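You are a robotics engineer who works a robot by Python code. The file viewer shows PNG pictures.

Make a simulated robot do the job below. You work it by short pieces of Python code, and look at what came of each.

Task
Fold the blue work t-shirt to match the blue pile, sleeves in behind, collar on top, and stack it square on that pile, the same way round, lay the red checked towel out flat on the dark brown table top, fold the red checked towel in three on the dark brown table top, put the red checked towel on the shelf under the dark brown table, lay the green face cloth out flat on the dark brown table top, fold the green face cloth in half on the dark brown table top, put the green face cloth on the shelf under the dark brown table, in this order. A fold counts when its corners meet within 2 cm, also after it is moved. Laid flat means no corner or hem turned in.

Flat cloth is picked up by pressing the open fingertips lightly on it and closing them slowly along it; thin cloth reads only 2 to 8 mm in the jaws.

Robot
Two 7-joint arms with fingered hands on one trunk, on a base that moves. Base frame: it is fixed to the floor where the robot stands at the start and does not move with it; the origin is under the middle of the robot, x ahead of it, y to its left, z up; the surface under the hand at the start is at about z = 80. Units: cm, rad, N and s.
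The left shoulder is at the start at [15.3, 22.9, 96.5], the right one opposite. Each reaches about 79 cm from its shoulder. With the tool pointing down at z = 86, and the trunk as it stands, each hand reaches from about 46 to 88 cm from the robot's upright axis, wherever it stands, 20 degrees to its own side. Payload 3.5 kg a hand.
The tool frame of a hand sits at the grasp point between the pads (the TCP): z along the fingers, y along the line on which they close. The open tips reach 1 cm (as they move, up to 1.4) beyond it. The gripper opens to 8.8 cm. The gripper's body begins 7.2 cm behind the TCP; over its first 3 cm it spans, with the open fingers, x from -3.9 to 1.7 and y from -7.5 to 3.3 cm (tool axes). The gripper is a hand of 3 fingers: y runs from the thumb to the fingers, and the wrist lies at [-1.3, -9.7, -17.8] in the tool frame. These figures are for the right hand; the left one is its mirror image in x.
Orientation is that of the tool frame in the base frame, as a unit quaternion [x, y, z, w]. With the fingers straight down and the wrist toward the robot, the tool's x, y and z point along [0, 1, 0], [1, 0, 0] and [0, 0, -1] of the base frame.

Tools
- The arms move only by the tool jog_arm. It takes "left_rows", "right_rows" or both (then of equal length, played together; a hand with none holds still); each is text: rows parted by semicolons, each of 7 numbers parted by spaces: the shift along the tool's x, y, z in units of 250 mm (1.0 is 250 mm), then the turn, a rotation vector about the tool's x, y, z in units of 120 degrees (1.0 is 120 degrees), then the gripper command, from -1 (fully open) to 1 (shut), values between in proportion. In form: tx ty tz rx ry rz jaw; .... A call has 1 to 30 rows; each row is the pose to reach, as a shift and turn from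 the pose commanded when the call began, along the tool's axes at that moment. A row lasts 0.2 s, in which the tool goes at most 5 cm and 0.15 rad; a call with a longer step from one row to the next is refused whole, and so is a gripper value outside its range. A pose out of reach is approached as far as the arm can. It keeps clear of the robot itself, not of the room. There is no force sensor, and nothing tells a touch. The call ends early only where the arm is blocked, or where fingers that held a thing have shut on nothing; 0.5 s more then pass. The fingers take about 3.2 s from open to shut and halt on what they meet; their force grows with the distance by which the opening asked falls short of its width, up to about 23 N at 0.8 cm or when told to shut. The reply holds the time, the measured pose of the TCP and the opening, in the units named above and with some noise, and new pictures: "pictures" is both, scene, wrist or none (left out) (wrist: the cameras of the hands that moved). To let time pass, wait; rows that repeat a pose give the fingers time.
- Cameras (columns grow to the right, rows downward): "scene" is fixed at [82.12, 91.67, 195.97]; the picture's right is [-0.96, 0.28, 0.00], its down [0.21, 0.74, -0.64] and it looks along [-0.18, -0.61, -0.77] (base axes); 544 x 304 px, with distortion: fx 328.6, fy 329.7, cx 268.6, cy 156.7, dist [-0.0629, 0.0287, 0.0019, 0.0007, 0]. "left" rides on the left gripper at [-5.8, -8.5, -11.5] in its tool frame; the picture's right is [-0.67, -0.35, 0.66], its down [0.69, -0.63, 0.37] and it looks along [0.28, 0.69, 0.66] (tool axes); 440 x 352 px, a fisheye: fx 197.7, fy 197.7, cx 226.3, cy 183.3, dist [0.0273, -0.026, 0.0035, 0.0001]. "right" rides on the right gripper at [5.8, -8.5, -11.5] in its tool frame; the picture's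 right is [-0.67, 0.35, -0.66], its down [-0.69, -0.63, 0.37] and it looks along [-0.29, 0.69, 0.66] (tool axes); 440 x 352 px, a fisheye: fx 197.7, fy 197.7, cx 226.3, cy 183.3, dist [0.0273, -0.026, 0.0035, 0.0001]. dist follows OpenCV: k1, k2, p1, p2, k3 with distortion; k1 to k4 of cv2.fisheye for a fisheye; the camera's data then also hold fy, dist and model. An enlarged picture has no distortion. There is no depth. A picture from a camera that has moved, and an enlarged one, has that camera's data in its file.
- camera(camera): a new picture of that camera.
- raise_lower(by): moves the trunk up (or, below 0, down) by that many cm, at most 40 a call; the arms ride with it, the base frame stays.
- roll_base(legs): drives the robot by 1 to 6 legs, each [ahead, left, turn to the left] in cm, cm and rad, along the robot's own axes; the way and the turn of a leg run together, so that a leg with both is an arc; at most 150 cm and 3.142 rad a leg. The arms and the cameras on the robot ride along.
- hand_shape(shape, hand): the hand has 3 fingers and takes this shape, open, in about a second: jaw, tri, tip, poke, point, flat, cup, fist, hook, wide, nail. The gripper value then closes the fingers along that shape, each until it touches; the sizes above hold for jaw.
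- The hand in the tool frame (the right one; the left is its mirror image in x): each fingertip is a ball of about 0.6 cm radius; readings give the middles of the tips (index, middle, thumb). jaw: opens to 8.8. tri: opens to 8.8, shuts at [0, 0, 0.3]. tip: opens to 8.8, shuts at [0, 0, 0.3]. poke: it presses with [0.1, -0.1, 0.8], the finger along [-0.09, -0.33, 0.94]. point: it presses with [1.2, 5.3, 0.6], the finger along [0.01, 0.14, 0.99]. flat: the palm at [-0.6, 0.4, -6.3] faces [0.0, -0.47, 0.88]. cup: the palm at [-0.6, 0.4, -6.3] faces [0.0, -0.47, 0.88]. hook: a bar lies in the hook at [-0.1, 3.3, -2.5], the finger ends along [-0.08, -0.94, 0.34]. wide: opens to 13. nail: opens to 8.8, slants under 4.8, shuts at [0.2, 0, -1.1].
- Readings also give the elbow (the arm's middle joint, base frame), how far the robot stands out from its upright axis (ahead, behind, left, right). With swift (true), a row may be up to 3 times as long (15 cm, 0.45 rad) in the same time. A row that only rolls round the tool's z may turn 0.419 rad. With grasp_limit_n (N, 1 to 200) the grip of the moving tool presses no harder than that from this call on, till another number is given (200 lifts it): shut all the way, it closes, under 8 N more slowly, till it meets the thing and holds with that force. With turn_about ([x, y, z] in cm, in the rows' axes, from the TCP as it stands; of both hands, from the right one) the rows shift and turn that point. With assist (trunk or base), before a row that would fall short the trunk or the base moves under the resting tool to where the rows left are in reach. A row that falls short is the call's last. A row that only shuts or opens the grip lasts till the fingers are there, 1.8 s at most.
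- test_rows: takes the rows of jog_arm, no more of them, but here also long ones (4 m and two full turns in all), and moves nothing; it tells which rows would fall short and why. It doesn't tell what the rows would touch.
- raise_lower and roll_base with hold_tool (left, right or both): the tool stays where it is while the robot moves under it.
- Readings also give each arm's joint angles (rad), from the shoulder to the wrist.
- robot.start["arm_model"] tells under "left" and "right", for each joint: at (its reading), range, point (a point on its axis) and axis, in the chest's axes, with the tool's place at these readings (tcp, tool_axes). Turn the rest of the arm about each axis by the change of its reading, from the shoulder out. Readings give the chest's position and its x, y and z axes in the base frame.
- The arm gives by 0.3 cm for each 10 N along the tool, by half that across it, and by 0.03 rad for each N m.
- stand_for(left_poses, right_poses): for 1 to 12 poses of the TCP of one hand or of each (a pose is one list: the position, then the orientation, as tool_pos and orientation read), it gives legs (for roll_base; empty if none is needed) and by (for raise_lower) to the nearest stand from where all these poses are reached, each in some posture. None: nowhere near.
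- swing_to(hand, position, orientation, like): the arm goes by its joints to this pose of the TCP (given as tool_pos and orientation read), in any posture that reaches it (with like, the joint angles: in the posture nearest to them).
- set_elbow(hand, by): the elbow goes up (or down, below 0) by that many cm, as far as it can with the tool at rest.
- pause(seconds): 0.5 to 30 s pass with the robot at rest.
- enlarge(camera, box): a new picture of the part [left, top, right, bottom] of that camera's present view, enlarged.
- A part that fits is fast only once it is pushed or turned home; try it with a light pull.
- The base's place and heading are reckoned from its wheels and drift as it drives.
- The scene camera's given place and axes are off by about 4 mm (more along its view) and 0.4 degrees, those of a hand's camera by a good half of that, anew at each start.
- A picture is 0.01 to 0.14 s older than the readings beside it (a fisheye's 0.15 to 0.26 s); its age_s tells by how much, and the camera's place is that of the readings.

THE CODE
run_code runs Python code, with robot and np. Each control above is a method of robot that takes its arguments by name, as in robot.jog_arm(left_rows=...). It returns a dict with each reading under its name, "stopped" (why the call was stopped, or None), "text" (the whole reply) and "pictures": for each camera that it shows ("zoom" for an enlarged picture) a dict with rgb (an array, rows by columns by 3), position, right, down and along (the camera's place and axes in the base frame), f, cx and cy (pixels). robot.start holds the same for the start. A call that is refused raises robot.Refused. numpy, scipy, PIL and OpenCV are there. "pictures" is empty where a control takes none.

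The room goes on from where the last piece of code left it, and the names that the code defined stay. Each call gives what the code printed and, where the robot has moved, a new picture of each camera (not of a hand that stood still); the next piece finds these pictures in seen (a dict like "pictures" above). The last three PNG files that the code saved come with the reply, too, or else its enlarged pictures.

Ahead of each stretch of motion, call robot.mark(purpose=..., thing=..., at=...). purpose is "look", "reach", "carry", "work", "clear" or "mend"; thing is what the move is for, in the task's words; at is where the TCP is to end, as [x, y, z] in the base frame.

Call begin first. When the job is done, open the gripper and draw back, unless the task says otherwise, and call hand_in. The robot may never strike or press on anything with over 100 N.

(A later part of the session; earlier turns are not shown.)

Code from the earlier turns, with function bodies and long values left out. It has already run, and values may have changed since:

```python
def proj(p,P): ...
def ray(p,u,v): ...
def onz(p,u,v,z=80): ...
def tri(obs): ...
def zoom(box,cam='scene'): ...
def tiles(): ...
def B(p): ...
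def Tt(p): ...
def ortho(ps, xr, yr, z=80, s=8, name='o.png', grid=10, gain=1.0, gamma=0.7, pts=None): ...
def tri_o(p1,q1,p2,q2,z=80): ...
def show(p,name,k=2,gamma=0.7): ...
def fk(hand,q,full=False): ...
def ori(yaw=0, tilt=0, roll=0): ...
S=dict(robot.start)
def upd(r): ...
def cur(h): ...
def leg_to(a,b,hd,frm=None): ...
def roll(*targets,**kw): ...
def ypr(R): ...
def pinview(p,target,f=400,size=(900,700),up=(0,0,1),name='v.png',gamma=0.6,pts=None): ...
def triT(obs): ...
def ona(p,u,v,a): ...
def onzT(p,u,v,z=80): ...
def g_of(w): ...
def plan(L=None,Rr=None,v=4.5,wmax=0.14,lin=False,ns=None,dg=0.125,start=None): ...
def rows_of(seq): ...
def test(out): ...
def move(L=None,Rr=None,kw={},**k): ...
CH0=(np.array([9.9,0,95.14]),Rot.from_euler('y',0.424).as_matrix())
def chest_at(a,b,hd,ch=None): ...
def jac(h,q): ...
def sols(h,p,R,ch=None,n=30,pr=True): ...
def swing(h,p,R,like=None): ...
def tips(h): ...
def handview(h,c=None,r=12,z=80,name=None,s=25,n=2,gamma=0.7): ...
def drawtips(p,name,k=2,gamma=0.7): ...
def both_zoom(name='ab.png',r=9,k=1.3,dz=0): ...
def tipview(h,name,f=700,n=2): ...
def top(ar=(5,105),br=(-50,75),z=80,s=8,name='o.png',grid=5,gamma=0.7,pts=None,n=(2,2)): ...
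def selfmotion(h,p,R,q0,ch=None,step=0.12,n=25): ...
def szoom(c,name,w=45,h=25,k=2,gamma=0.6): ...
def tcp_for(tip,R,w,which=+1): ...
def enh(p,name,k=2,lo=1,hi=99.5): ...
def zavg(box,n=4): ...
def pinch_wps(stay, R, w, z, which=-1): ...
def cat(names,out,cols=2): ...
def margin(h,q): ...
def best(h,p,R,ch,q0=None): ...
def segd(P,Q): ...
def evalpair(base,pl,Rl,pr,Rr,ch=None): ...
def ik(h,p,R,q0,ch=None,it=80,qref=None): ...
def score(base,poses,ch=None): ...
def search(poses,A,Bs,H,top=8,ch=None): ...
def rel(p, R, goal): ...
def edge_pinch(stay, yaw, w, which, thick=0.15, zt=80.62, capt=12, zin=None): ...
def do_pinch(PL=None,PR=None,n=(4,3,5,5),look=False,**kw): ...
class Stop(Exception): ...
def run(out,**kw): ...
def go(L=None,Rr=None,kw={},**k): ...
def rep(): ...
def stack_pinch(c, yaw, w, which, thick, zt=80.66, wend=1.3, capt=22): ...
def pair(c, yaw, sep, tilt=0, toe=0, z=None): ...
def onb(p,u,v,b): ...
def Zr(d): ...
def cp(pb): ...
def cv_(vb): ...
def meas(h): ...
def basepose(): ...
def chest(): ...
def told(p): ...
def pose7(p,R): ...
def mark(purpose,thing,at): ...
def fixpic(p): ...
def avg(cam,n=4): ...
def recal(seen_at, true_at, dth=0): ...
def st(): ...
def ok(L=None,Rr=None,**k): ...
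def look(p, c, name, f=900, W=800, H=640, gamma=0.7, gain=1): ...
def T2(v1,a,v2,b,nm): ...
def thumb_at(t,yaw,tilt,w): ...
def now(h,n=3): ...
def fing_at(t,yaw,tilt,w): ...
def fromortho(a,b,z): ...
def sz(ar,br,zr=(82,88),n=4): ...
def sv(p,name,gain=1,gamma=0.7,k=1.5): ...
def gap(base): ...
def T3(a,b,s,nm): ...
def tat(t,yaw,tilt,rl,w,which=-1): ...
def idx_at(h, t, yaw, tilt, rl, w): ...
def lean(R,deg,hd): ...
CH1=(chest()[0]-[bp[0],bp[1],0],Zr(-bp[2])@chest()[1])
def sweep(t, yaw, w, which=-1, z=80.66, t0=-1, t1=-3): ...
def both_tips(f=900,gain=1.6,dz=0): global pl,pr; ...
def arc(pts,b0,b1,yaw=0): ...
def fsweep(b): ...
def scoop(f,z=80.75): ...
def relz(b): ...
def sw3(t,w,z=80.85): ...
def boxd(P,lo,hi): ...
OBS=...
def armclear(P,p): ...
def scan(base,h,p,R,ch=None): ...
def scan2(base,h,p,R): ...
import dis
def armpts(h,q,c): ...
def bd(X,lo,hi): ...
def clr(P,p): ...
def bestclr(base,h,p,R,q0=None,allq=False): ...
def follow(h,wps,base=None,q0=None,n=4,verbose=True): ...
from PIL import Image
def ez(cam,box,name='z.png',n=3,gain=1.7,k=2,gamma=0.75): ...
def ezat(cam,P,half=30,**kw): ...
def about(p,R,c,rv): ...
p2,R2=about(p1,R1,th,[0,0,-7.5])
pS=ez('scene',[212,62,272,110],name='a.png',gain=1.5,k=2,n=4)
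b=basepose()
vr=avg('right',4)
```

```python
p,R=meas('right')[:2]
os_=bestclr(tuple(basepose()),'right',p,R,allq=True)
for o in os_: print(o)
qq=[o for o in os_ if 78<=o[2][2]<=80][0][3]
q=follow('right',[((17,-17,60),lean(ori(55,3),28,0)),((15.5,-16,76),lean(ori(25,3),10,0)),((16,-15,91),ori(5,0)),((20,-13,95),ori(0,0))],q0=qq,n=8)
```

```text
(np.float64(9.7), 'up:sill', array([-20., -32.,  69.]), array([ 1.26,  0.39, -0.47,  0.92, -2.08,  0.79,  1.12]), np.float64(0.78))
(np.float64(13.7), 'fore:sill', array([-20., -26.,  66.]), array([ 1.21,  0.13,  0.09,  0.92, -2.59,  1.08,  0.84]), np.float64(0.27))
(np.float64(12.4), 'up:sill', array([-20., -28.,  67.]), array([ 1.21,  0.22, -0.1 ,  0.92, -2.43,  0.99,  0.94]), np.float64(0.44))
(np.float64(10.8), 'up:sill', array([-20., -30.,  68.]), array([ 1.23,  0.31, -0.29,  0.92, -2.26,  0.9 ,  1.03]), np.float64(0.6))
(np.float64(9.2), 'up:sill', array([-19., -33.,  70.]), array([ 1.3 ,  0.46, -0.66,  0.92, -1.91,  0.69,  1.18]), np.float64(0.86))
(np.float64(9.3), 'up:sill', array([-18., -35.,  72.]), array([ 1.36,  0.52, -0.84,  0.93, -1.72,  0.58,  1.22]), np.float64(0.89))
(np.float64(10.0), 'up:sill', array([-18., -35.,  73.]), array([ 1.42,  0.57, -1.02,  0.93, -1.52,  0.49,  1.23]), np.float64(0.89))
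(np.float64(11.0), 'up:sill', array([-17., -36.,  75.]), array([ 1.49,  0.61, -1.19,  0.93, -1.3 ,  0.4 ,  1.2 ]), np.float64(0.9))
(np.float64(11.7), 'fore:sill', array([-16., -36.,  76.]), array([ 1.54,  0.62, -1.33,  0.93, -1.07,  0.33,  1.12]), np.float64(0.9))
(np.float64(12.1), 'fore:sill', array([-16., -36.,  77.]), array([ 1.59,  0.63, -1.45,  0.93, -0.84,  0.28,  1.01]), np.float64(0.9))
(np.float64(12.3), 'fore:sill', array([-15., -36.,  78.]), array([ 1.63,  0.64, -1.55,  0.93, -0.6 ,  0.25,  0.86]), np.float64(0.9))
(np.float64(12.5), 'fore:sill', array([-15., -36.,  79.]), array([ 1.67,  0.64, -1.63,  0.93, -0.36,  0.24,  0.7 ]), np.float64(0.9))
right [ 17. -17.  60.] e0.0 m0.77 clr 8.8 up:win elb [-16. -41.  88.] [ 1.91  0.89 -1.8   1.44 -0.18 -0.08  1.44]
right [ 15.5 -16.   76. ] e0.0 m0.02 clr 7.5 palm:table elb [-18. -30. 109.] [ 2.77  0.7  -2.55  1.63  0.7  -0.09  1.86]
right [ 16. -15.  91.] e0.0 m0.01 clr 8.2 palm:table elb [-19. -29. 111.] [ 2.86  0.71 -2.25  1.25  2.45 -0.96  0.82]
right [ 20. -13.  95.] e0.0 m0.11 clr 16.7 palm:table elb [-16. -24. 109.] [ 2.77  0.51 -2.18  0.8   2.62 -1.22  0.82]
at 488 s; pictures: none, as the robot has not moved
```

```python
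q=follow('right',[((21,-20,52),lean(ori(55,3),33,0)),((20,-21,54),lean(ori(25,10),20,0)),((17.5,-19,59),ori(0,22)),((15.5,-16,76),ori(0,8)),((16,-14,91),ori(0,0)),((20,-12,95),ori(0,0))],q0=qq,n=8)
print()
q=follow('right',[((21,-20,52),lean(ori(55,3),33,0)),((20,-21,54),lean(ori(25,10),20,0)),((17.5,-19,59),ori(0,22)),((15.5,-16,76),ori(0,8)),((16,-14,91),ori(0,0)),((20,-12,95),ori(0,0))],q0=np.array([1.49,0.61,-1.19,0.93,-1.3,0.4,1.2]),n=8)
print()
q=follow('right',[((21,-20,52),lean(ori(55,3),33,0)),((20,-21,54),lean(ori(25,10),20,0)),((17.5,-19,59),ori(0,22)),((15.5,-16,76),ori(0,8)),((16,-14,91),ori(0,0)),((20,-12,95),ori(0,0))],n=8)
```

```text
right [ 21. -20.  52.] e0.0 m0.90 clr 10.0 fore:sill elb [-17. -38.  76.] [ 1.53  0.69 -1.35  0.97 -0.39  0.2   1.06]
right [ 20. -21.  54.] e0.0 m0.98 clr 9.2 up:win elb [-19. -40.  77.] [ 1.5   0.78 -1.33  1.24 -0.03 -0.29  1.42]
right [ 17.5 -19.   59. ] e0.0 m0.96 clr 8.7 up:win elb [-18. -40.  79.] [ 1.56  0.79 -1.28  1.55  0.48 -1.04  1.68]
right [ 15.5 -16.   76. ] e0.0 m0.85 clr 7.7 palm:table elb [-15. -39.  90.] [ 1.95  0.86 -1.2   1.63  1.33 -1.45  1.5 ]
right [ 16. -14.  91.] e0.0 m0.68 clr 8.3 palm:table elb [-13. -34.  99.] [ 2.29  0.74 -1.14  1.25  1.82 -1.75  1.34]
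right [ 20. -12.  95.] e0.0 m0.57 clr 16.6 up:win elb [-12. -26. 101.] [ 2.4   0.52 -1.11  0.79  1.81 -1.74  1.12]

right [ 21. -20.  52.] e0.0 m0.90 clr 9.3 up:sill elb [-18. -37.  74.] [ 1.41  0.64 -1.06  0.97 -1.13  0.3   1.52]
right [ 20. -21.  54.] e0.0 m0.83 clr 9.4 fore:sill elb [-16. -39.  82.] [ 1.72  0.79 -1.73  1.24 -0.44 -0.37  2.18]
right [ 17.5 -19.   59. ] e0.0 m0.67 clr 10.2 up:win elb [-14. -38.  88.] [ 1.97  0.79 -1.88  1.55  0.47 -0.93  2.17]
right [ 15.5 -16.   76. ] e0.0 m0.49 clr 7.7 palm:table elb [-16. -36. 103.] [ 2.47  0.86 -1.96  1.63  1.42 -0.92  1.62]
right [ 16. -14.  91.] e0.0 m0.31 clr 8.3 palm:table elb [-17. -32. 107.] [ 2.66  0.77 -1.83  1.25  2.12 -1.27  1.17]
right [ 20. -12.  95.] e0.0 m0.31 clr 16.7 palm:table elb [-15. -26. 106.] [ 2.63  0.55 -1.75  0.79  2.26 -1.42  0.99]

right [ 21. -20.  52.] e0.0 m0.76 clr 9.1 up:sill elb [-21. -32.  67.] [ 1.19  0.36 -0.29  0.96 -2.06  0.74  1.5 ]
right [ 20. -21.  54.] e0.0 m0.21 clr 8.7 up:sill elb [-24. -30.  64.] [ 1.06  0.25 -0.11  1.22 -2.65  0.71  2.36]
right [ 17.5 -19.   59. ] e1.8 m0.00 clr 6.5 up:sill elb [-24. -33.  66.] [ 1.09  0.4  -0.27  1.42 -2.86  0.94  3.  ]
right [ 15.5 -16.   76. ] e2.1 m0.00 clr 6.1 palm:table elb [-14. -35.  81.] [ 1.64  0.6  -0.52  1.42 -2.86  1.78  3.  ]
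right [ 16. -14.  91.] e1.8 m0.00 clr 7.2 palm:table elb [-11. -31.  94.] [ 2.13  0.57 -0.71  1.13 -2.86  2.09  3.  ]
right [ 20. -12.  95.] e0.6 m0.00 clr 16.7 palm:table elb [-11. -25.  98.] [ 2.29  0.42 -0.71  0.76 -2.86  1.94  3.  ]
at 488 s; pictures: none, as the robot has not moved
```

```python
mark('clear','red checked towel',(20,-12,95))
upd(robot.hand_shape(shape='jaw',hand='right'))
upd(robot.set_elbow(hand='right',by=10))
print(Tt(cp(S['right_elbow'])),S['right_joint angles'])
r=go(Rr=[((21,-20,52),lean(ori(55,3),33,0),7.5),((20,-21,54),lean(ori(25,10),20,0),6),((17.5,-19,60),ori(0,20),5)])
rep(); print(Tt(cp(S['right_elbow'])),S['right_joint angles'])
vr=avg('right',4)
ortho([vr],(20,66),(-45,5),z=47.5,s=16,name='b.png',grid=5,gain=1.8)
p=ezat('right',(50,-20,47.5),half=70,name='a.png',gain=2,k=2)
```

```text
[-15.41108091 -34.89877622  79.2       ] [1.684, 0.614, -1.655, 0.892, -0.297, 0.257, 0.644]
12 rows; err {'right': array([-0.01,  0.05,  0.1 ])} w {'right': 5.34}
   left [21.41 20.77 93.93] cmd z 0.00 ytr [ 0.3  0.  -0.2] tipz [93.53 93.55 93.58] [[-0.55, 2.49, 0.4], [0.93, 2.49, 0.38], [-0.01, -2.64, 0.35]] w 3.71
   right [ 17.49 -18.95  60.1 ] cmd z 60.00 ytr [-0.2 19.9  0.3] tipz [60.84 60.9  58.7 ] [[0.53, 3.31, 0.41], [-0.96, 3.16, 0.29], [-0.05, -3.29, 0.3]] w 5.34
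[-19.36392594 -39.4742561   76.2       ] [1.452, 0.737, -1.035, 1.536, 0.569, -1.107, 1.445]
at 494 s; pictures: scene, right, b.png, a.png
```

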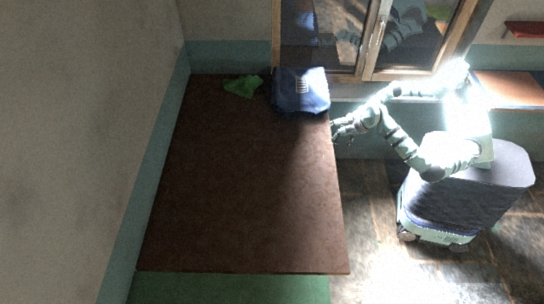

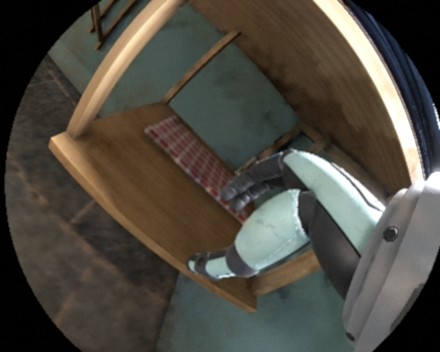

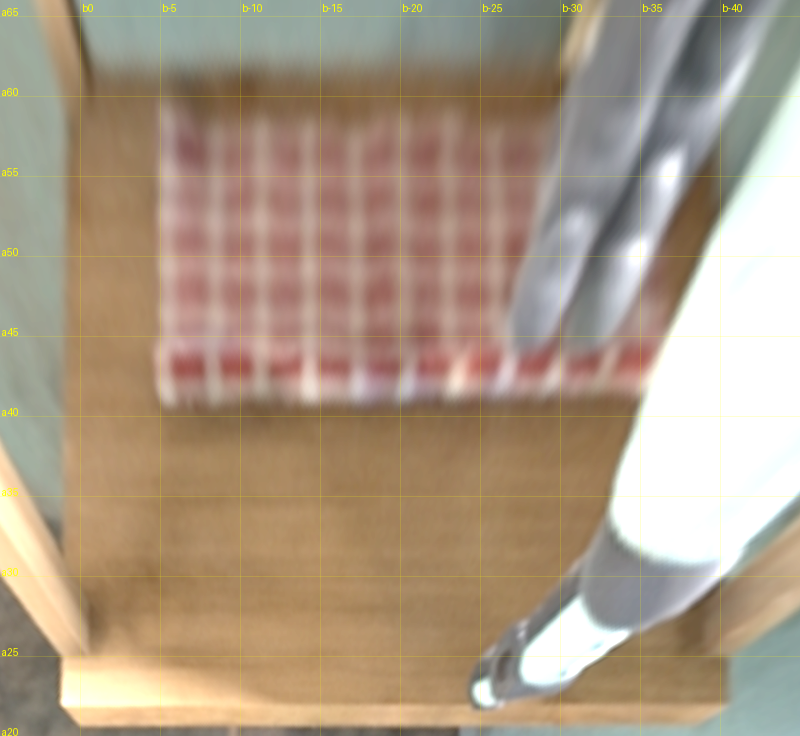

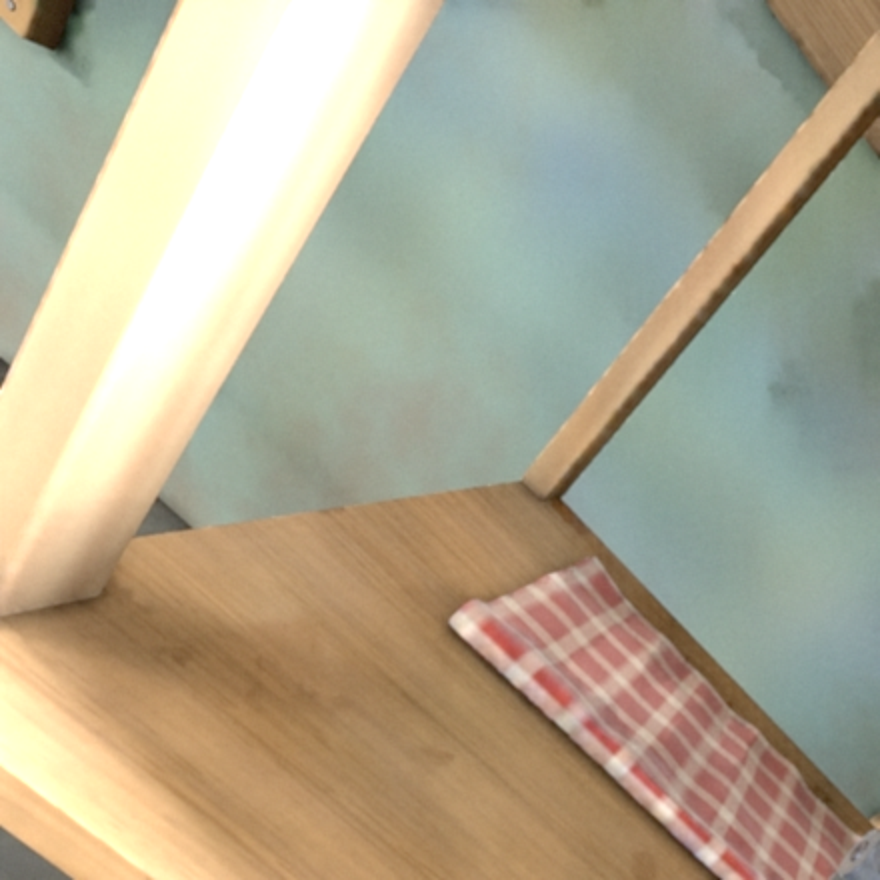

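```python
OBS['shirt']=([22,-45,80],[53.5,-6,86.5])
def bestclr2(base,h,p,R,ch,q0):
    c=chest_at(*base,ch); p=np.array(p,float)
    q,e,er,P=ik(h,p,R,q0,c)
    if e>0.2 or er>0.02: return None
    d,w=clr(P,p)
    return (round(d,1),w,np.round(P[3]),np.round(q,2),round(margin(h,q).min(),2))
qL=np.array(S['left_joint angles'])
for base in [(-3,7,-25),(-4,7,-15),(-3,14,-25),(-3,14,-15),(-4,0,-12),(-6,7,-25),(-3,18,-25),(-5,3,-18)]:
    for ch,nm in [(CH1,'CH1'),(CH0,'CH0')]:
        print(base,nm,bestclr2(base,'left',(65,-26.2,81),ori(-26,0),ch,qL))
print(CH0,CH1)
```

```text
(-3, 7, -25) CH1 (np.float64(3.7), 'palm:table', array([50.,  7., 96.]), array([ 2.26,  0.56, -1.41,  1.06,  1.68, -1.52,  1.49]), np.float64(0.7))
(-3, 7, -25) CH0 (np.float64(3.7), 'palm:table', array([47.,  6., 99.]), array([ 2.09,  0.46, -1.44,  0.91,  1.6 , -1.37,  1.38]), np.float64(0.86))
(-4, 7, -15) CH1 (np.float64(3.7), 'palm:table', array([39.,  1., 95.]), array([ 2.36, -0.02, -1.33,  0.2 ,  1.72, -1.35,  0.97]), np.float64(0.16))
(-4, 7, -15) CH0 None
(-3, 14, -25) CH1 (np.float64(3.7), 'palm:table', array([41.,  3., 95.]), array([ 2.33,  0.07, -1.35,  0.2 ,  1.7 , -1.39,  1.06]), np.float64(0.16))
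(-3, 14, -25) CH0 None
(-3, 14, -15) CH1 None
(-3, 14, -15) CH0 None
(-4, 0, -12) CH1 (np.float64(3.7), 'palm:table', array([45.,  5., 96.]), array([ 2.29,  0.33, -1.35,  0.88,  1.68, -1.45,  1.29]), np.float64(0.68))
(-4, 0, -12) CH0 (np.float64(3.7), 'palm:table', array([42.,  4., 98.]), array([ 2.12,  0.22, -1.38,  0.69,  1.62, -1.29,  1.15]), np.float64(0.62))
(-6, 7, -25) CH1 (np.float64(3.7), 'palm:table', array([47.,  6., 96.]), array([ 2.25,  0.52, -1.39,  0.89,  1.68, -1.47,  1.34]), np.float64(0.72))
(-6, 7, -25) CH0 (np.float64(3.7), 'palm:table', array([43.,  4., 98.]), array([ 2.08,  0.38, -1.41,  0.68,  1.62, -1.31,  1.2 ]), np.float64(0.64))
(-3, 18, -25) CH1 None
(-3, 18, -25) CH0 None
(-5, 3, -18) CH1 (np.float64(3.7), 'palm:table', array([46.,  6., 96.]), array([ 2.27,  0.43, -1.37,  0.9 ,  1.68, -1.46,  1.32]), np.float64(0.7))
(-5, 3, -18) CH0 (np.float64(3.7), 'palm:table', array([43.,  4., 98.]), array([ 2.1 ,  0.3 , -1.39,  0.71,  1.61, -1.3 ,  1.18]), np.float64(0.67))
(array([ 9.9 ,  0.  , 95.14]), array([[ 0.9114506 ,  0.        ,  0.41140954],
       [ 0.        ,  1.        ,  0.        ],
       [-0.41140954,  0.        ,  0.9114506 ]])) (array([12.58224699,  0.13251669, 89.9       ]), array([[ 8.69437770e-01,  6.03962506e-04,  4.93952335e-01],
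       [-5.42893261e-04,  1.00000839e+00, -3.01946157e-04],
       [-4.94000000e-01,  0.00000000e+00,  8.69500000e-01]]))
at 494 s; pictures: none, as the robot has not moved
```

```python
def rel2tab(base,r):
    c,s=np.cos(np.radians(base[2])),np.sin(np.radians(base[2]))
    return np.array([base[0]+c*r[0]-s*r[1],base[1]+s*r[0]+c*r[1],r[2]])
def tab2rel(base,p):
    c,s=np.cos(np.radians(base[2])),np.sin(np.radians(base[2])); d=np.array(p[:2])-np.array(base[:2])
    return np.array([c*d[0]+s*d[1],-s*d[0]+c*d[1],p[2]])
b=tuple(basepose()); ST=(-5,6,-25)
for rl in [(56,-8,93),(54,-4,93),(58,-12,93)]:
    pt=rel2tab(b,rl)
    q=follow('right',[((15.5,-16,76),ori(0,8)),((14,-15,88),ori(0,0)),(pt,ori(5,0))],n=8,verbose=False)
    p2=rel2tab(ST,rl)+[0,0,4.5]
    print(rl,np.round(pt),np.round(p2),bestclr2(ST,'right',p2,ori(5-12.5,0),CH0,q))
print(tab2rel(b,meas('left')[0]), rel2tab(ST,tab2rel(b,meas('left')[0])), S['stands out'])
```

```text
(56, -8, 93) [ -1. -17.  93.] [ 42. -25.  98.] (np.float64(4.0), 'up:win', array([ 17., -45., 103.]), array([ 2.04,  1.05, -0.87,  1.91,  2.07, -2.03,  1.68]), np.float64(0.6))
(54, -4, 93) [ -2. -13.  93.] [ 42. -20.  98.] (np.float64(6.2), 'up:win', array([ 19., -43., 104.]), array([ 2.12,  0.96, -0.93,  1.93,  2.08, -2.05,  1.81]), np.float64(0.58))
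(58, -12, 93) [  0. -21.  93.] [ 42. -29.  98.] (np.float64(2.3), 'up:win', array([ 15., -47., 102.]), array([ 1.96,  1.13, -0.8 ,  1.88,  2.05, -2.  ,  1.53]), np.float64(0.64))
[69.36664603 33.70038751 93.93      ] [72.10993065  7.22731226 93.93      ] [79.0, 26.0, 52.0, 41.0]
at 494 s; pictures: none, as the robot has not moved
```

```python
rl=(55,-5,93); pt=rel2tab(b,rl)
qR=follow('right',[((15.5,-16,76),ori(0,8)),((14,-15,88),ori(0,0)),(pt,ori(5,0))],n=8)
for ST in [(-3,9,-22),(-3,10,-25),(-3,8,-20),(-3,6,-18),(-3,11,-28)]:
    p2=rel2tab(ST,rl)+[0,0,4]
    print(ST,np.round(p2),bestclr2(ST,'right',p2,ori(5+12.5+ST[2],0),CH0,qR)[:3], bestclr2(ST,'left',(65.3,-26.4,81),ori(-26,0),CH0,qL), gap(ST))
```

```text
right [ 15.5 -16.   76. ] e0.0 m0.86 clr 6.5 palm:shirt elb [-15. -39.  85.] [ 1.78  0.77 -0.93  1.63  1.28 -1.63  1.44]
right [ 14. -15.  88.] e0.0 m0.89 clr 6.7 palm:shirt elb [-13. -36.  94.] [ 2.08  0.75 -0.9   1.43  1.72 -1.94  1.46]
right [ -1.  -13.9  93. ] e0.0 m0.54 clr 8.2 up:win elb [-18. -41.  99.] [ 2.23  1.03 -0.91  1.98  2.15 -2.1   1.85]
(-3, 9, -22) [ 46. -16.  97.] (np.float64(9.9), 'up:win', array([ 23., -40., 104.])) (np.float64(3.7), 'palm:table', array([42.,  3., 98.]), array([ 2.13,  0.14, -1.38,  0.41,  1.63, -1.29,  1.11]), np.float64(0.37)) 3.036816905878138
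(-3, 10, -25) [ 45. -18.  97.] (np.float64(9.6), 'up:win', array([ 20., -40., 104.])) (np.float64(3.7), 'palm:table', array([44.,  4., 98.]), array([ 2.11,  0.26, -1.41,  0.57,  1.62, -1.32,  1.21]), np.float64(0.53)) 3.31608480248039
(-3, 8, -20) [ 47. -16.  97.] (np.float64(9.5), 'up:shirt', array([ 25., -40., 104.])) (np.float64(3.7), 'palm:table', array([40.,  2., 97.]), array([ 2.14,  0.08, -1.36,  0.33,  1.64, -1.28,  1.05]), np.float64(0.29)) 2.751463911960785
(-3, 6, -18) [ 48. -16.  97.] (np.float64(8.8), 'up:win', array([ 26., -41., 104.])) (np.float64(3.7), 'palm:table', array([42.,  3., 98.]), array([ 2.13,  0.15, -1.38,  0.5 ,  1.63, -1.29,  1.13]), np.float64(0.46)) 2.188498812801186
(-3, 11, -28) [ 43. -19.  97.] (np.float64(9.4), 'up:win', array([ 18., -40., 104.])) (np.float64(3.7), 'palm:table', array([45.,  5., 98.]), array([ 2.1 ,  0.36, -1.42,  0.68,  1.61, -1.35,  1.29]), np.float64(0.64)) 3.6058738414684437
at 494 s; pictures: none, as the robot has not moved
```

```python
ST=(-3.5,9.5,-26); b=tuple(basepose())
pl,Rl=meas('left')[:2]
mark('reach','green face cloth',(65,-26,81))
r=go(Rr=[((15.5,-16,76),ori(0,8),5),((12,-15.5,89),ori(0,0),5),(rel2tab(b,(53,-6,101)),ori(0,0),5)],
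     L=[(pl+[-0.5,-3,0],ori(-2,0),4),(pl+[-1,-9,-0.5],ori(-6,0),4.5),(rel2tab(b,(72,12,92)),ori(b[2],0),5)])
upd(robot.raise_lower(by=4))
rep()
for h in ['left','right']:
    print(h, np.round(tab2rel(basepose(),Tt(cp(S[h+'_elbow']))),1), np.round(rel2tab(ST,tab2rel(basepose(),Tt(cp(S[h+'_elbow'])))),1), S[h+'_joint angles'])
print(S['chest position'],S['stands out'])
```

```text
12 rows; err {'left': array([-0.15,  0.03,  0.07]), 'right': array([-0.11, -0.13,  0.09])} w {'left': 5.0, 'right': 4.93}
   left [19.37 -0.96 95.83] cmd z 92.00 ytr [-12.4  -0.1   0.2] tipz [95.36 95.37 95.53] [[-0.45, 3.11, 0.46], [0.87, 3.16, 0.46], [0.03, -3.08, 0.31]] w 5.0
   right [ -3.05 -14.63 104.91] cmd z 101.00 ytr [ 0.  -0.1  0.1] tipz [104.5  104.55 104.66] [[0.43, 3.11, 0.41], [-0.91, 3.09, 0.35], [-0.03, -3.08, 0.25]] w 4.93
left [ 43.   32.5 104. ] [ 49.4  19.9 104. ] [2.14, 0.885, -1.115, 1.258, 1.801, -1.808, 1.403]
right [ 35.8 -35.7 114.1] [ 13.  -38.3 114.1] [2.574, 1.101, -1.304, 1.799, 2.279, -1.868, 1.686]
[-39.86, 12.41, 95.0] [78.0, 26.0, 40.0, 42.0]
at 498 s; pictures: scene, right, left
```

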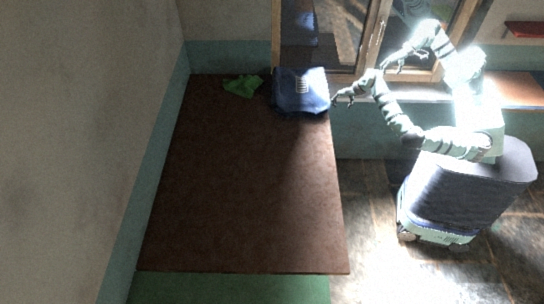

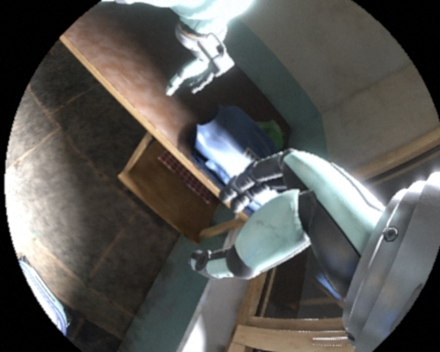

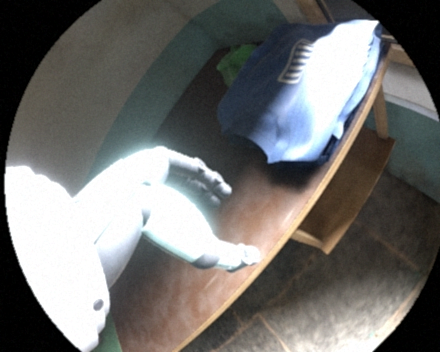

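```python
roll((-4.3,9.5,-26))
rep()
tl=tips('left'); print(np.round(tl,2))
c=tl.mean(0)
pZ=ezat('scene',c,half=22,name='a.png',gain=1.2,k=2)
print(proj(pZ,tl)*2)
vl=avg('left',3)
ortho([vl],(50,90),(-47,-10),z=80.5,s=20,name='b.png',grid=5,gain=1.6)
```

```text
roll [[44.49, 22.52, -0.2349]] stopped None base [ -4.9  10.2 -25.9]
   left [ 65.53 -10.55  96.01] cmd z 0.00 ytr [-25.5  -0.    0.3] tipz [95.55 95.55 95.7 ] [[-0.45, 3.11, 0.46], [0.87, 3.16, 0.46], [0.03, -3.08, 0.31]] w 5.0
   right [ 40.67 -18.76 105.04] cmd z 0.00 ytr [-13.2   0.1   0.1] tipz [104.63 104.69 104.79] [[0.43, 3.11, 0.41], [-0.91, 3.09, 0.35], [-0.03, -3.08, 0.25]] w 4.93
[[ 68.14 -12.29  95.55]
 [ 68.75 -11.12  95.55]
 [ 62.76  -9.2   95.7 ]]
[[485.77923407 290.93736955]
 [474.40593278 319.82045575]
 [675.65659071 320.93254231]]
at 502 s; pictures: scene, right, left, a.png, b.png
```

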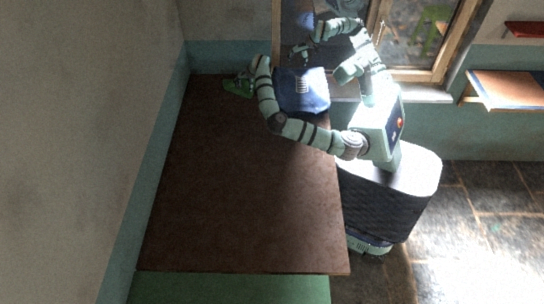

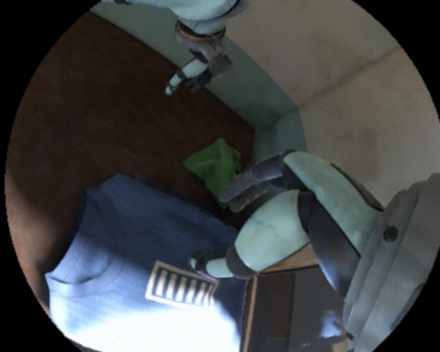

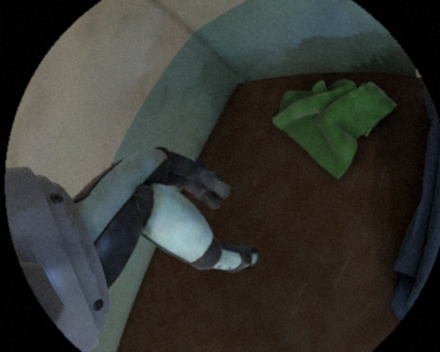

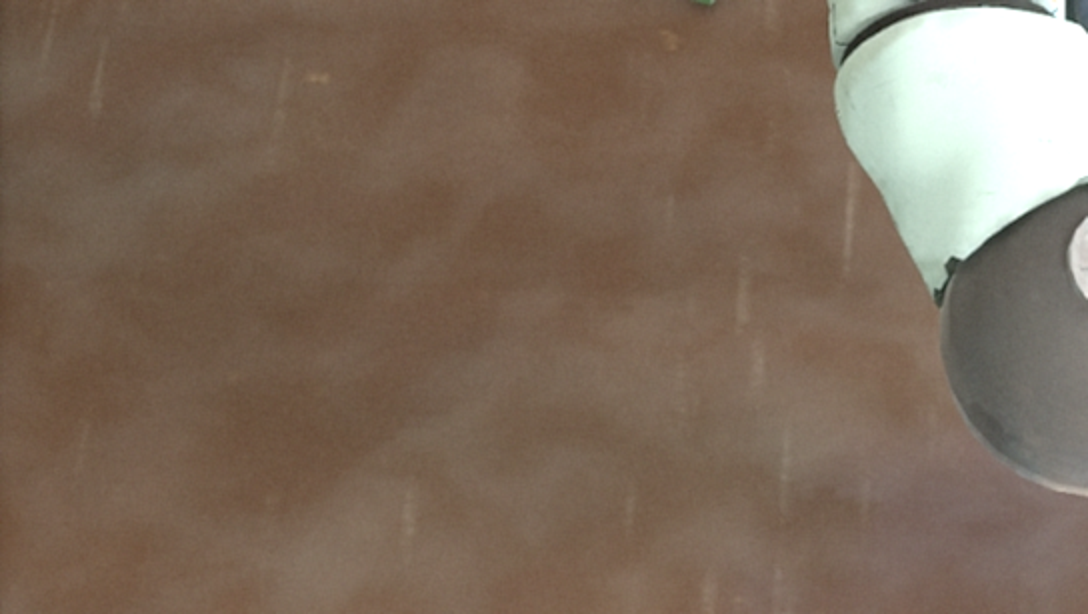

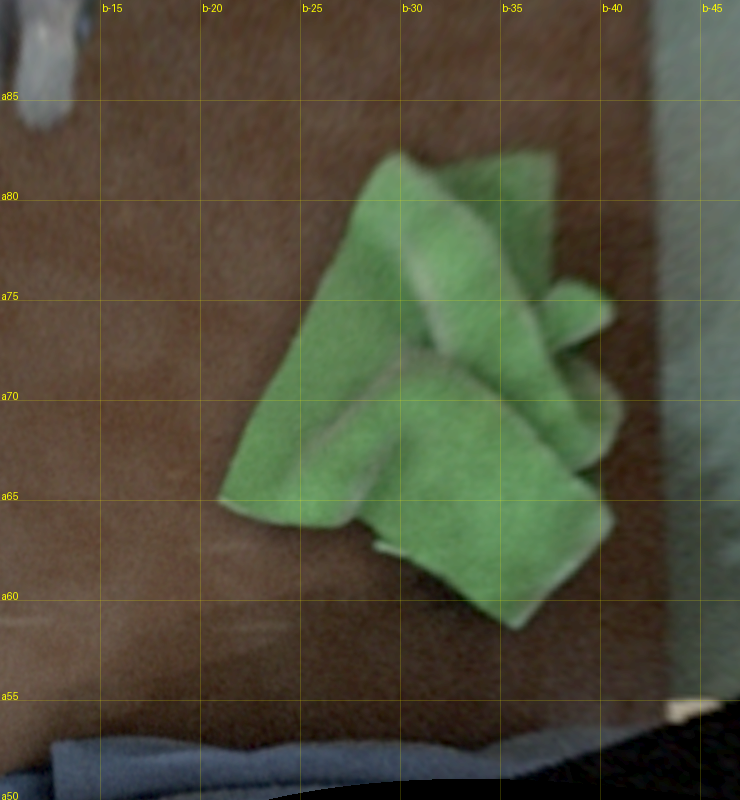

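```python
def projT(p,P):
    return np.array(proj(p,np.array([B(np.array(x,float)) for x in np.atleast_2d(P)])))
def ezat(cam,P,half=30,**kw):
    v=avg(cam,1); u=np.ravel(projT(v,[P]))
    W,H=(544,304) if cam=='scene' else (440,352)
    x=np.clip(u[0],half,W-half); y=np.clip(u[1],half,H-half)
    return ez(cam,[x-half,y-half,x+half,y+half],**kw)
from PIL import ImageDraw
def marks(name,p,P,k=2,col='yellow'):
    im=Image.open(name).convert('RGB'); d=ImageDraw.Draw(im); U=projT(p,P)
    for u,v in U:
        x,y=(u+0.5)*k,(v+0.5)*k; d.ellipse([x-4,y-4,x+4,y+4],outline=col)
    im.save(name); return (U+0.5)*k
pZ=ezat('scene',c,half=20,name='a.png',gain=1.2,k=2)
print(marks('a.png',pZ,tl))
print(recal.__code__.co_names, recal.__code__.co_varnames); dis.dis(recal)
```

```text
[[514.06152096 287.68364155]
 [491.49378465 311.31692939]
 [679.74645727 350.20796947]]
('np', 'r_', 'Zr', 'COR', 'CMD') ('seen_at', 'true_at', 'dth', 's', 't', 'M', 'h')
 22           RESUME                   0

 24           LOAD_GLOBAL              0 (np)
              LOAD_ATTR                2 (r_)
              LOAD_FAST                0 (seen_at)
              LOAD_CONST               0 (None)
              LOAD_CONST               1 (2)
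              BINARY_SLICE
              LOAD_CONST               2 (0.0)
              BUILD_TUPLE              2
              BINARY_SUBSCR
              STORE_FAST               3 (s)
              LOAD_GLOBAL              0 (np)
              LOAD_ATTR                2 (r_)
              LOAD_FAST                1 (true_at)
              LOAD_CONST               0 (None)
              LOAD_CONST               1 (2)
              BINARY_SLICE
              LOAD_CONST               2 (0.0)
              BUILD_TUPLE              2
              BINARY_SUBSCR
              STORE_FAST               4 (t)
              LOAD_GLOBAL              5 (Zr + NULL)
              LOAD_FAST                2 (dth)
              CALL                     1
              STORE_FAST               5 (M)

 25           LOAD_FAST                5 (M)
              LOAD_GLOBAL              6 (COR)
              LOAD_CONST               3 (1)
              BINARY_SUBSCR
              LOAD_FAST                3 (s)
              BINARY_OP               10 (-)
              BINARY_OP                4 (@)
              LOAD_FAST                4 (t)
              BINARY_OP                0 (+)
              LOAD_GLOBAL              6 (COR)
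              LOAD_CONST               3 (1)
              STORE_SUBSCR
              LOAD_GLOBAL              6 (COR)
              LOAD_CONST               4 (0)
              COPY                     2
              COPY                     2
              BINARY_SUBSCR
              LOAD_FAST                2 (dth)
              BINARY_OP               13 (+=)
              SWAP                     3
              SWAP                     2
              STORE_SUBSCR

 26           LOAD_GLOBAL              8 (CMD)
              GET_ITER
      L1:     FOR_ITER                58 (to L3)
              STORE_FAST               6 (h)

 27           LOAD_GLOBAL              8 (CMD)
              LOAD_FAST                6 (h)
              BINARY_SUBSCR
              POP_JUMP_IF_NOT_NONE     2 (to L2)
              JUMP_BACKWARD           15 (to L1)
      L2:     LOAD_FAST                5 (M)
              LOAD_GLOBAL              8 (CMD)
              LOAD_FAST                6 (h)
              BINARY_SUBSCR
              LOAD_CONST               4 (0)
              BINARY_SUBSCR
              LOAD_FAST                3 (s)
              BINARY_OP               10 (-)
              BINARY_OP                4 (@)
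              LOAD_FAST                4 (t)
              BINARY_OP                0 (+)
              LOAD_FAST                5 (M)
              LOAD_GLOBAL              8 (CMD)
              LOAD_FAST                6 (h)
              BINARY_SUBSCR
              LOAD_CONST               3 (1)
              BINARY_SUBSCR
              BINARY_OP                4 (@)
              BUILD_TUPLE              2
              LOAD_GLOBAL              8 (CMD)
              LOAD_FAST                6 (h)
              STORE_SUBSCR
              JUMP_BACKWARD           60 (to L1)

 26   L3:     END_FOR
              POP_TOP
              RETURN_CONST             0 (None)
at 502 s; pictures: a.png
```

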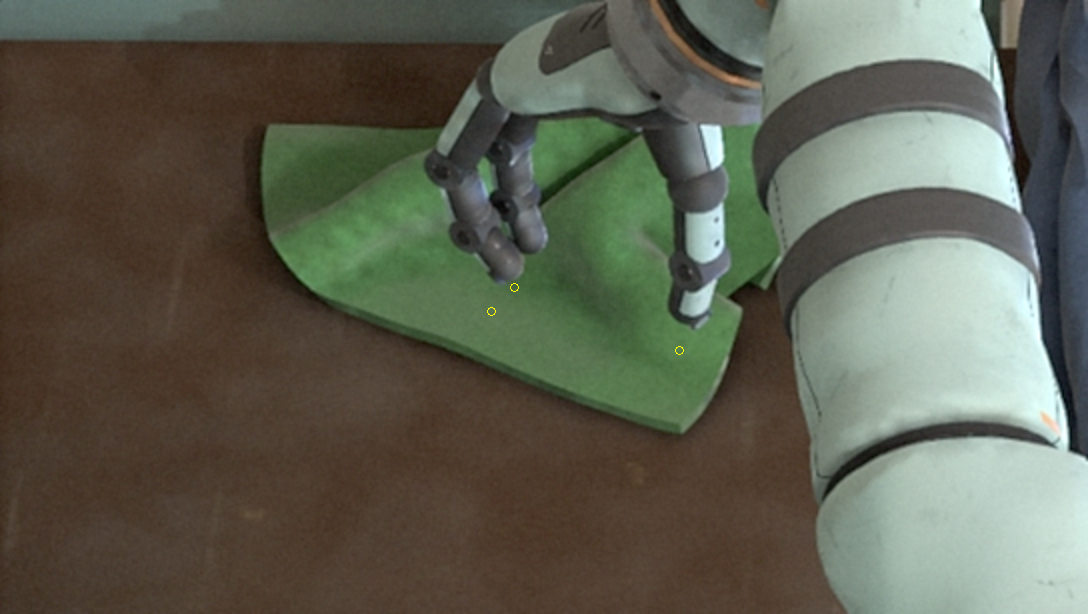

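```python
obs=[(530,238),(506,265),(692,312)]
tr=np.array([onzT(pZ,u/2-0.5,v/2-0.5,z) for (u,v),z in zip(obs,tl[:,2])]); print(np.round(tr-tl,2))
t2=tips('right')
pZ2=ezat('scene',t2.mean(0),half=20,name='a.png',gain=1.2,k=2)
print(marks('a.png',pZ2,t2))
```

```text
[[-0.3  -2.46  0.  ]
 [-0.26 -2.27  0.  ]
 [-0.27 -1.84  0.  ]]
[[489.30837623 321.01681036]
 [498.93888505 294.70796051]
 [689.67138353 337.79483249]]
at 502 s; pictures: a.png
```

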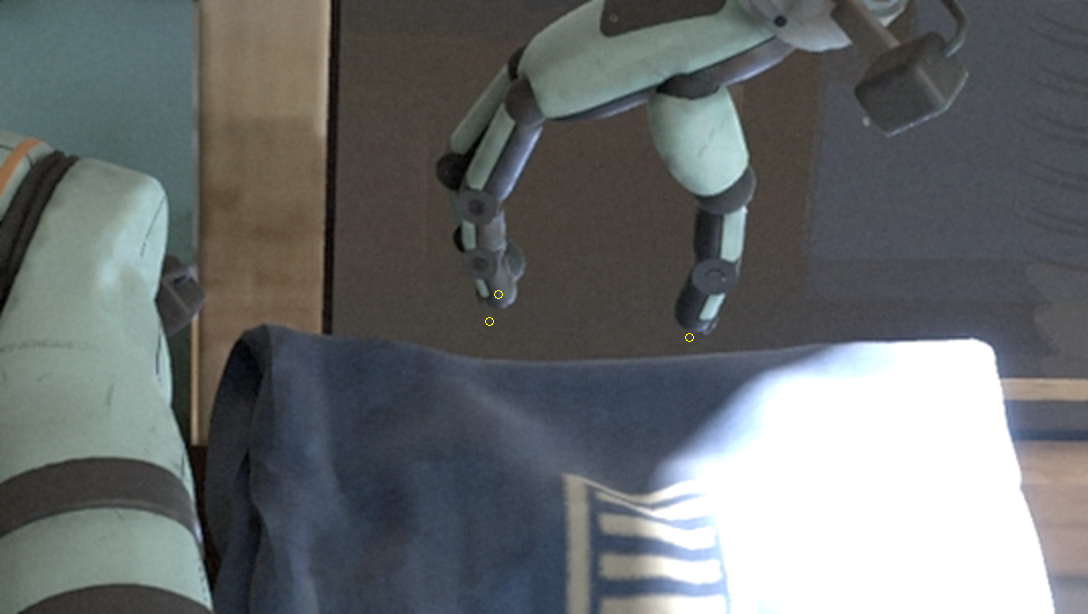

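```python
obs=[(499,292),(508,264),(698,316)]
tr2=np.array([onzT(pZ2,u/2-0.5,v/2-0.5,z) for (u,v),z in zip(obs,t2[:,2])]); print(np.round(tr2-t2,2))
print(Zr(1.0))
deg=abs(Zr(1.0)[0,1])<0.1
recal(tl.mean(0),tl.mean(0)+[-0.3,-2.15,0],-0.8 if deg else np.radians(-0.8))
rep(); print(basepose())
pL=ezat('left',(67,-29,80.5),half=55,name='a.png',gain=2,k=2)
ortho([pL],(55,84),(-47,-17),z=80.5,s=24,name='b.png',grid=5,gain=1.8)
```

```text
[[-0.32 -1.53  0.  ]
 [-0.31 -1.63  0.  ]
 [-0.3  -1.14  0.  ]]
[[ 0.9998477  -0.01745241  0.        ]
 [ 0.01745241  0.9998477   0.        ]
 [ 0.          0.          1.        ]]
   left [ 65.23 -12.69  96.01] cmd z 0.00 ytr [-26.3  -0.    0.3] tipz [95.55 95.55 95.7 ] [[-0.45, 3.11, 0.46], [0.87, 3.16, 0.46], [0.03, -3.08, 0.31]] w 5.0
   right [ 40.27 -20.55 105.04] cmd z 0.00 ytr [-14.    0.1   0.1] tipz [104.63 104.69 104.79] [[0.43, 3.11, 0.41], [-0.91, 3.09, 0.35], [-0.03, -3.08, 0.25]] w 4.93
[ -4.9256677    9.0832952  -26.74925424]
at 502 s; pictures: a.png, b.png
```

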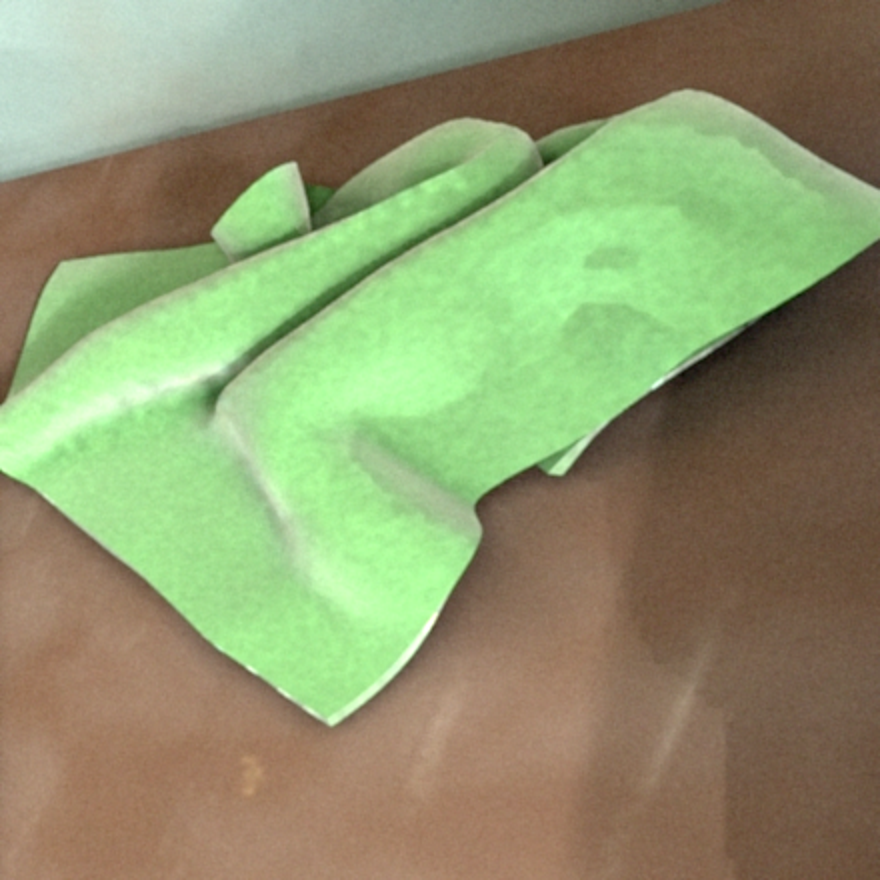

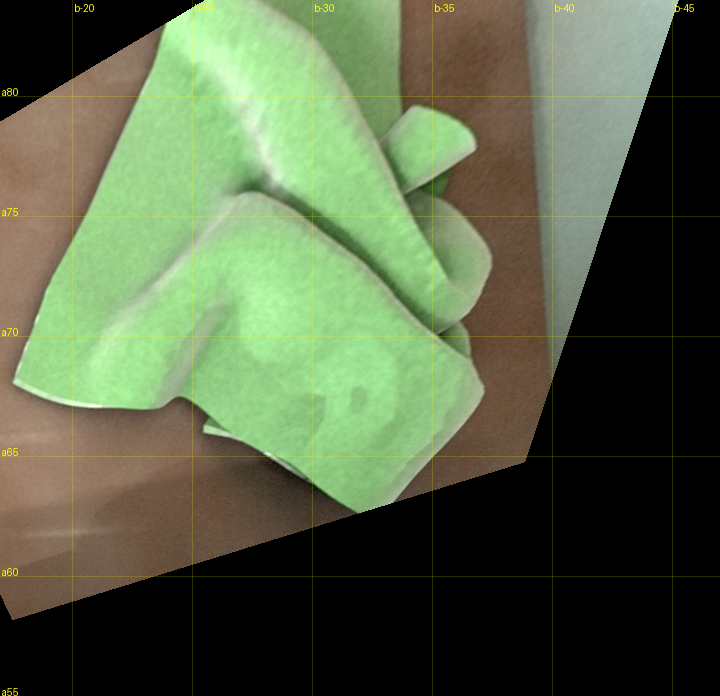

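```python
def ez(cam,box,name='z.png',n=3,gain=1.7,k=2,gamma=0.75):
    ps=[robot.enlarge(camera=cam,box=[int(x) for x in box])['pictures']['zoom'] for i in range(n)]
    im=np.mean([p['rgb'].astype(float) for p in ps],0)
    p=dict(ps[0]); p['rgb']=im.astype(np.uint8)
    if cam!='scene':
        o=np.array(p['position'],float); o2=np.array(cp(o))
        for kx in ('right','down','along'): p[kx]=np.array(cp(o+np.array(p[kx],float)))-o2
        p['position']=o2
    im=np.clip(im/255*gain,0,1)**gamma*255
    Image.fromarray(im.astype(np.uint8)).resize((int(im.shape[1]*k),int(im.shape[0]*k)),Image.BICUBIC).save(name)
    return p
pL=ezat('left',(69,-31,80.5),half=70,name='a.png',gain=2,k=2)
ortho([pL],(55,84),(-47,-17),z=80.5,s=24,name='b.png',grid=5,gain=1.8)
```

```text
at 502 s; pictures: a.png, b.png
```

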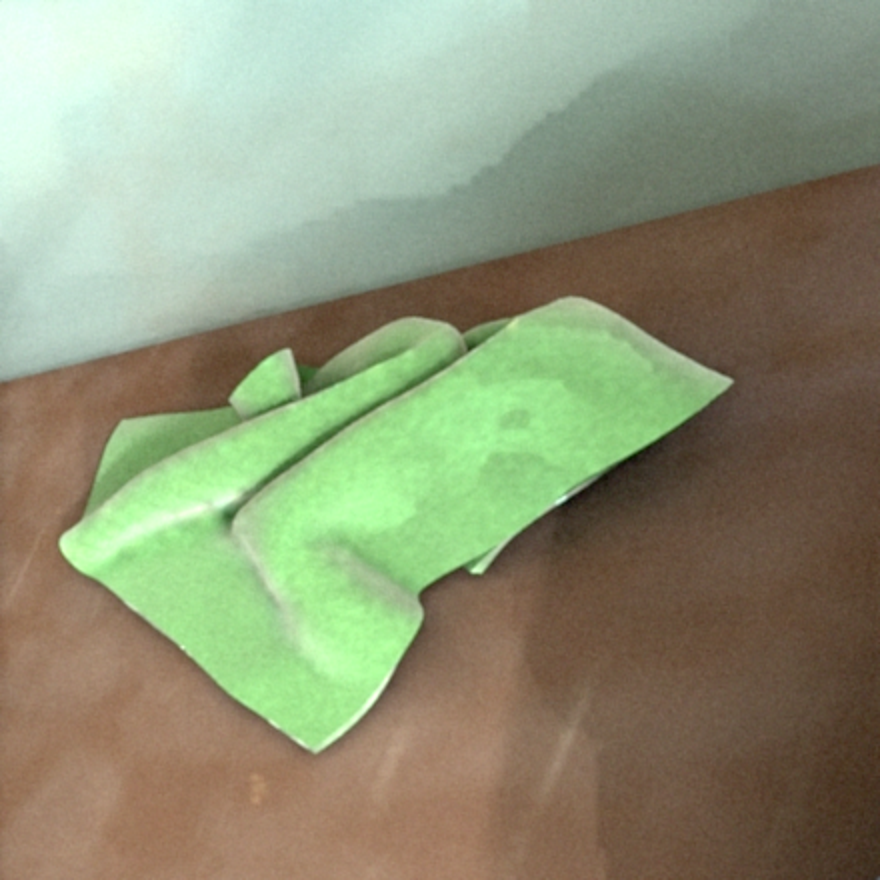

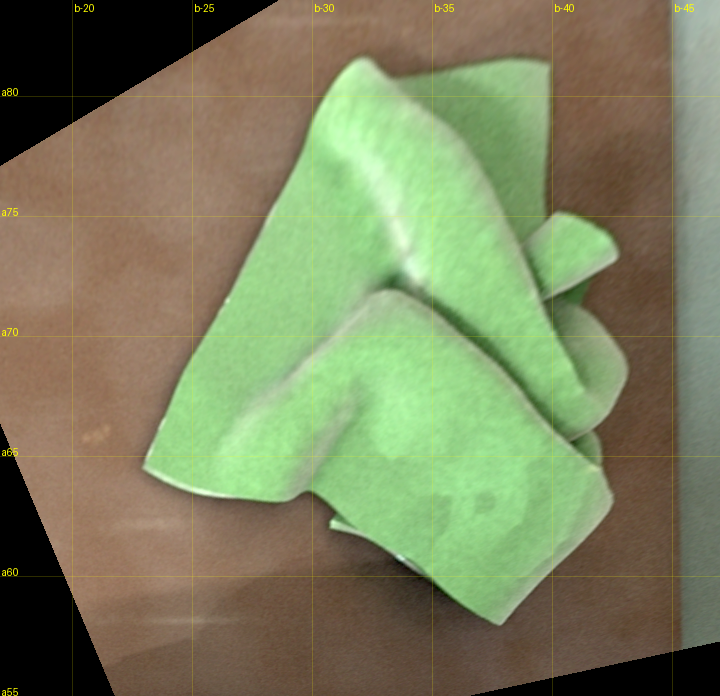

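```python
def ytr(R):
    y=R[:,1]; return round(np.degrees(np.arctan2(y[1],y[0])),1), round(np.degrees(np.arcsin(y[2])),1)
for x in sweep((68.2,-27.3),-26,5.0,which=1): print(np.round(x[0],2),ytr(x[1]),x[2])
print()
for x in sw3((40,0),4.6): print(np.round(x[0],2),ytr(x[1]),x[2])
print()
for x in scoop((24.9,0)): print(np.round(x[0],2),ytr(x[1]),x[2])
dis.dis(tcp_for)
```

```text
[ 65.39 -25.93  80.86] (np.float64(-26.0), np.float64(1.0)) 5.0
[ 66.51 -26.48  80.84] (np.float64(-26.0), np.float64(2.0)) 2.5
[ 67.63 -27.02  80.91] (np.float64(-26.0), np.float64(3.0)) 0

[42.93  0.   83.35] (np.float64(0.0), np.float64(-2.0)) 4.6
[42.93  0.   80.97] (np.float64(0.0), np.float64(-2.5)) 4.6
[41.78  0.   80.96] (np.float64(0.0), np.float64(-4.5)) 2.3
[40.65  0.   81.06] (np.float64(0.0), np.float64(-8.0)) 0

[22.54  0.   79.97] (np.float64(0.0), np.float64(24.0)) 3.7
[23.18  0.   80.26] (np.float64(0.0), np.float64(24.0)) 2.3
[23.41  0.   80.74] (np.float64(0.0), np.float64(10.0)) 1.7
[23.65  0.   81.09] (np.float64(0.0), np.float64(-4.0)) 1.3
[24.32  0.   81.07] (np.float64(0.0), np.float64(-7.0)) 0
  2           RESUME                   0
              LOAD_GLOBAL              0 (np)
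              LOAD_ATTR                3 (array + NULL|self)
              LOAD_FAST                0 (tip)
              LOAD_GLOBAL              4 (float)
              CALL                     2
              LOAD_FAST                1 (R)
              LOAD_GLOBAL              0 (np)
              LOAD_ATTR                3 (array + NULL|self)
              LOAD_CONST               1 (0)
              LOAD_FAST_LOAD_FAST     50 (which, w)
              LOAD_CONST               2 (2)
              BINARY_OP               11 (/)
              LOAD_CONST               3 (0.62)
              BINARY_OP                0 (+)
              BINARY_OP                5 (*)
              LOAD_CONST               4 (0.25)
              BUILD_LIST               3
              CALL                     1
              BINARY_OP                4 (@)
              BINARY_OP               10 (-)
              RETURN_VALUE
at 502 s; pictures: none, as the robot has not moved
```

```python
def pin(f,yaw,w,zf=81.0,zt=80.68,tmax=8):
    t=min(tmax,np.degrees(np.arcsin((zf-zt)/(w+1.24))))
    return tat((f[0],f[1],zf),yaw,t,0,w,which=1)
fB=(67.9,-26.9)
p0=pin(fB,-26,5.1)
print(p0[0])
r=go(L=[(p0[0]+[0,2.5,5],p0[1],5.1),(p0[0]+[0,0,1.5],p0[1],5.1),p0],ns=[4,2,2])
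rep(); tl=tips('left'); print(np.round(tl,2))
pL=ezat('left',tl.mean(0),half=60,name='a.png',gain=2,k=1.5)
pZ=ezat('scene',tl.mean(0),half=20,name='b.png',gain=1.4,k=2); marks('b.png',pZ,tl)
```

```text
[ 65.04311314 -25.50660318  81.08968135]
8 rows; err {'left': array([-0.03, -0.03,  0.11])} w {'left': 5.2}
   left [ 65.01 -25.54  81.2 ] cmd z 81.09 ytr [-26.3   3.    0.1] tipz [80.9  81.05 80.74] [[-0.45, 3.11, 0.46], [0.95, 3.22, 0.32], [-0.08, -3.17, 0.3]] w 5.2
   right [ 40.11 -20.58 105.09] cmd z 0.00 ytr [-14.    0.2   0.1] tipz [104.69 104.75 104.83] [[0.43, 3.11, 0.41], [-0.91, 3.09, 0.35], [-0.03, -3.08, 0.25]] w 4.93
[[ 67.62 -27.33  80.9 ]
 [ 68.33 -26.12  81.05]
 [ 62.15 -24.22  80.74]]
at 504 s; pictures: scene, left, a.png, b.png
```

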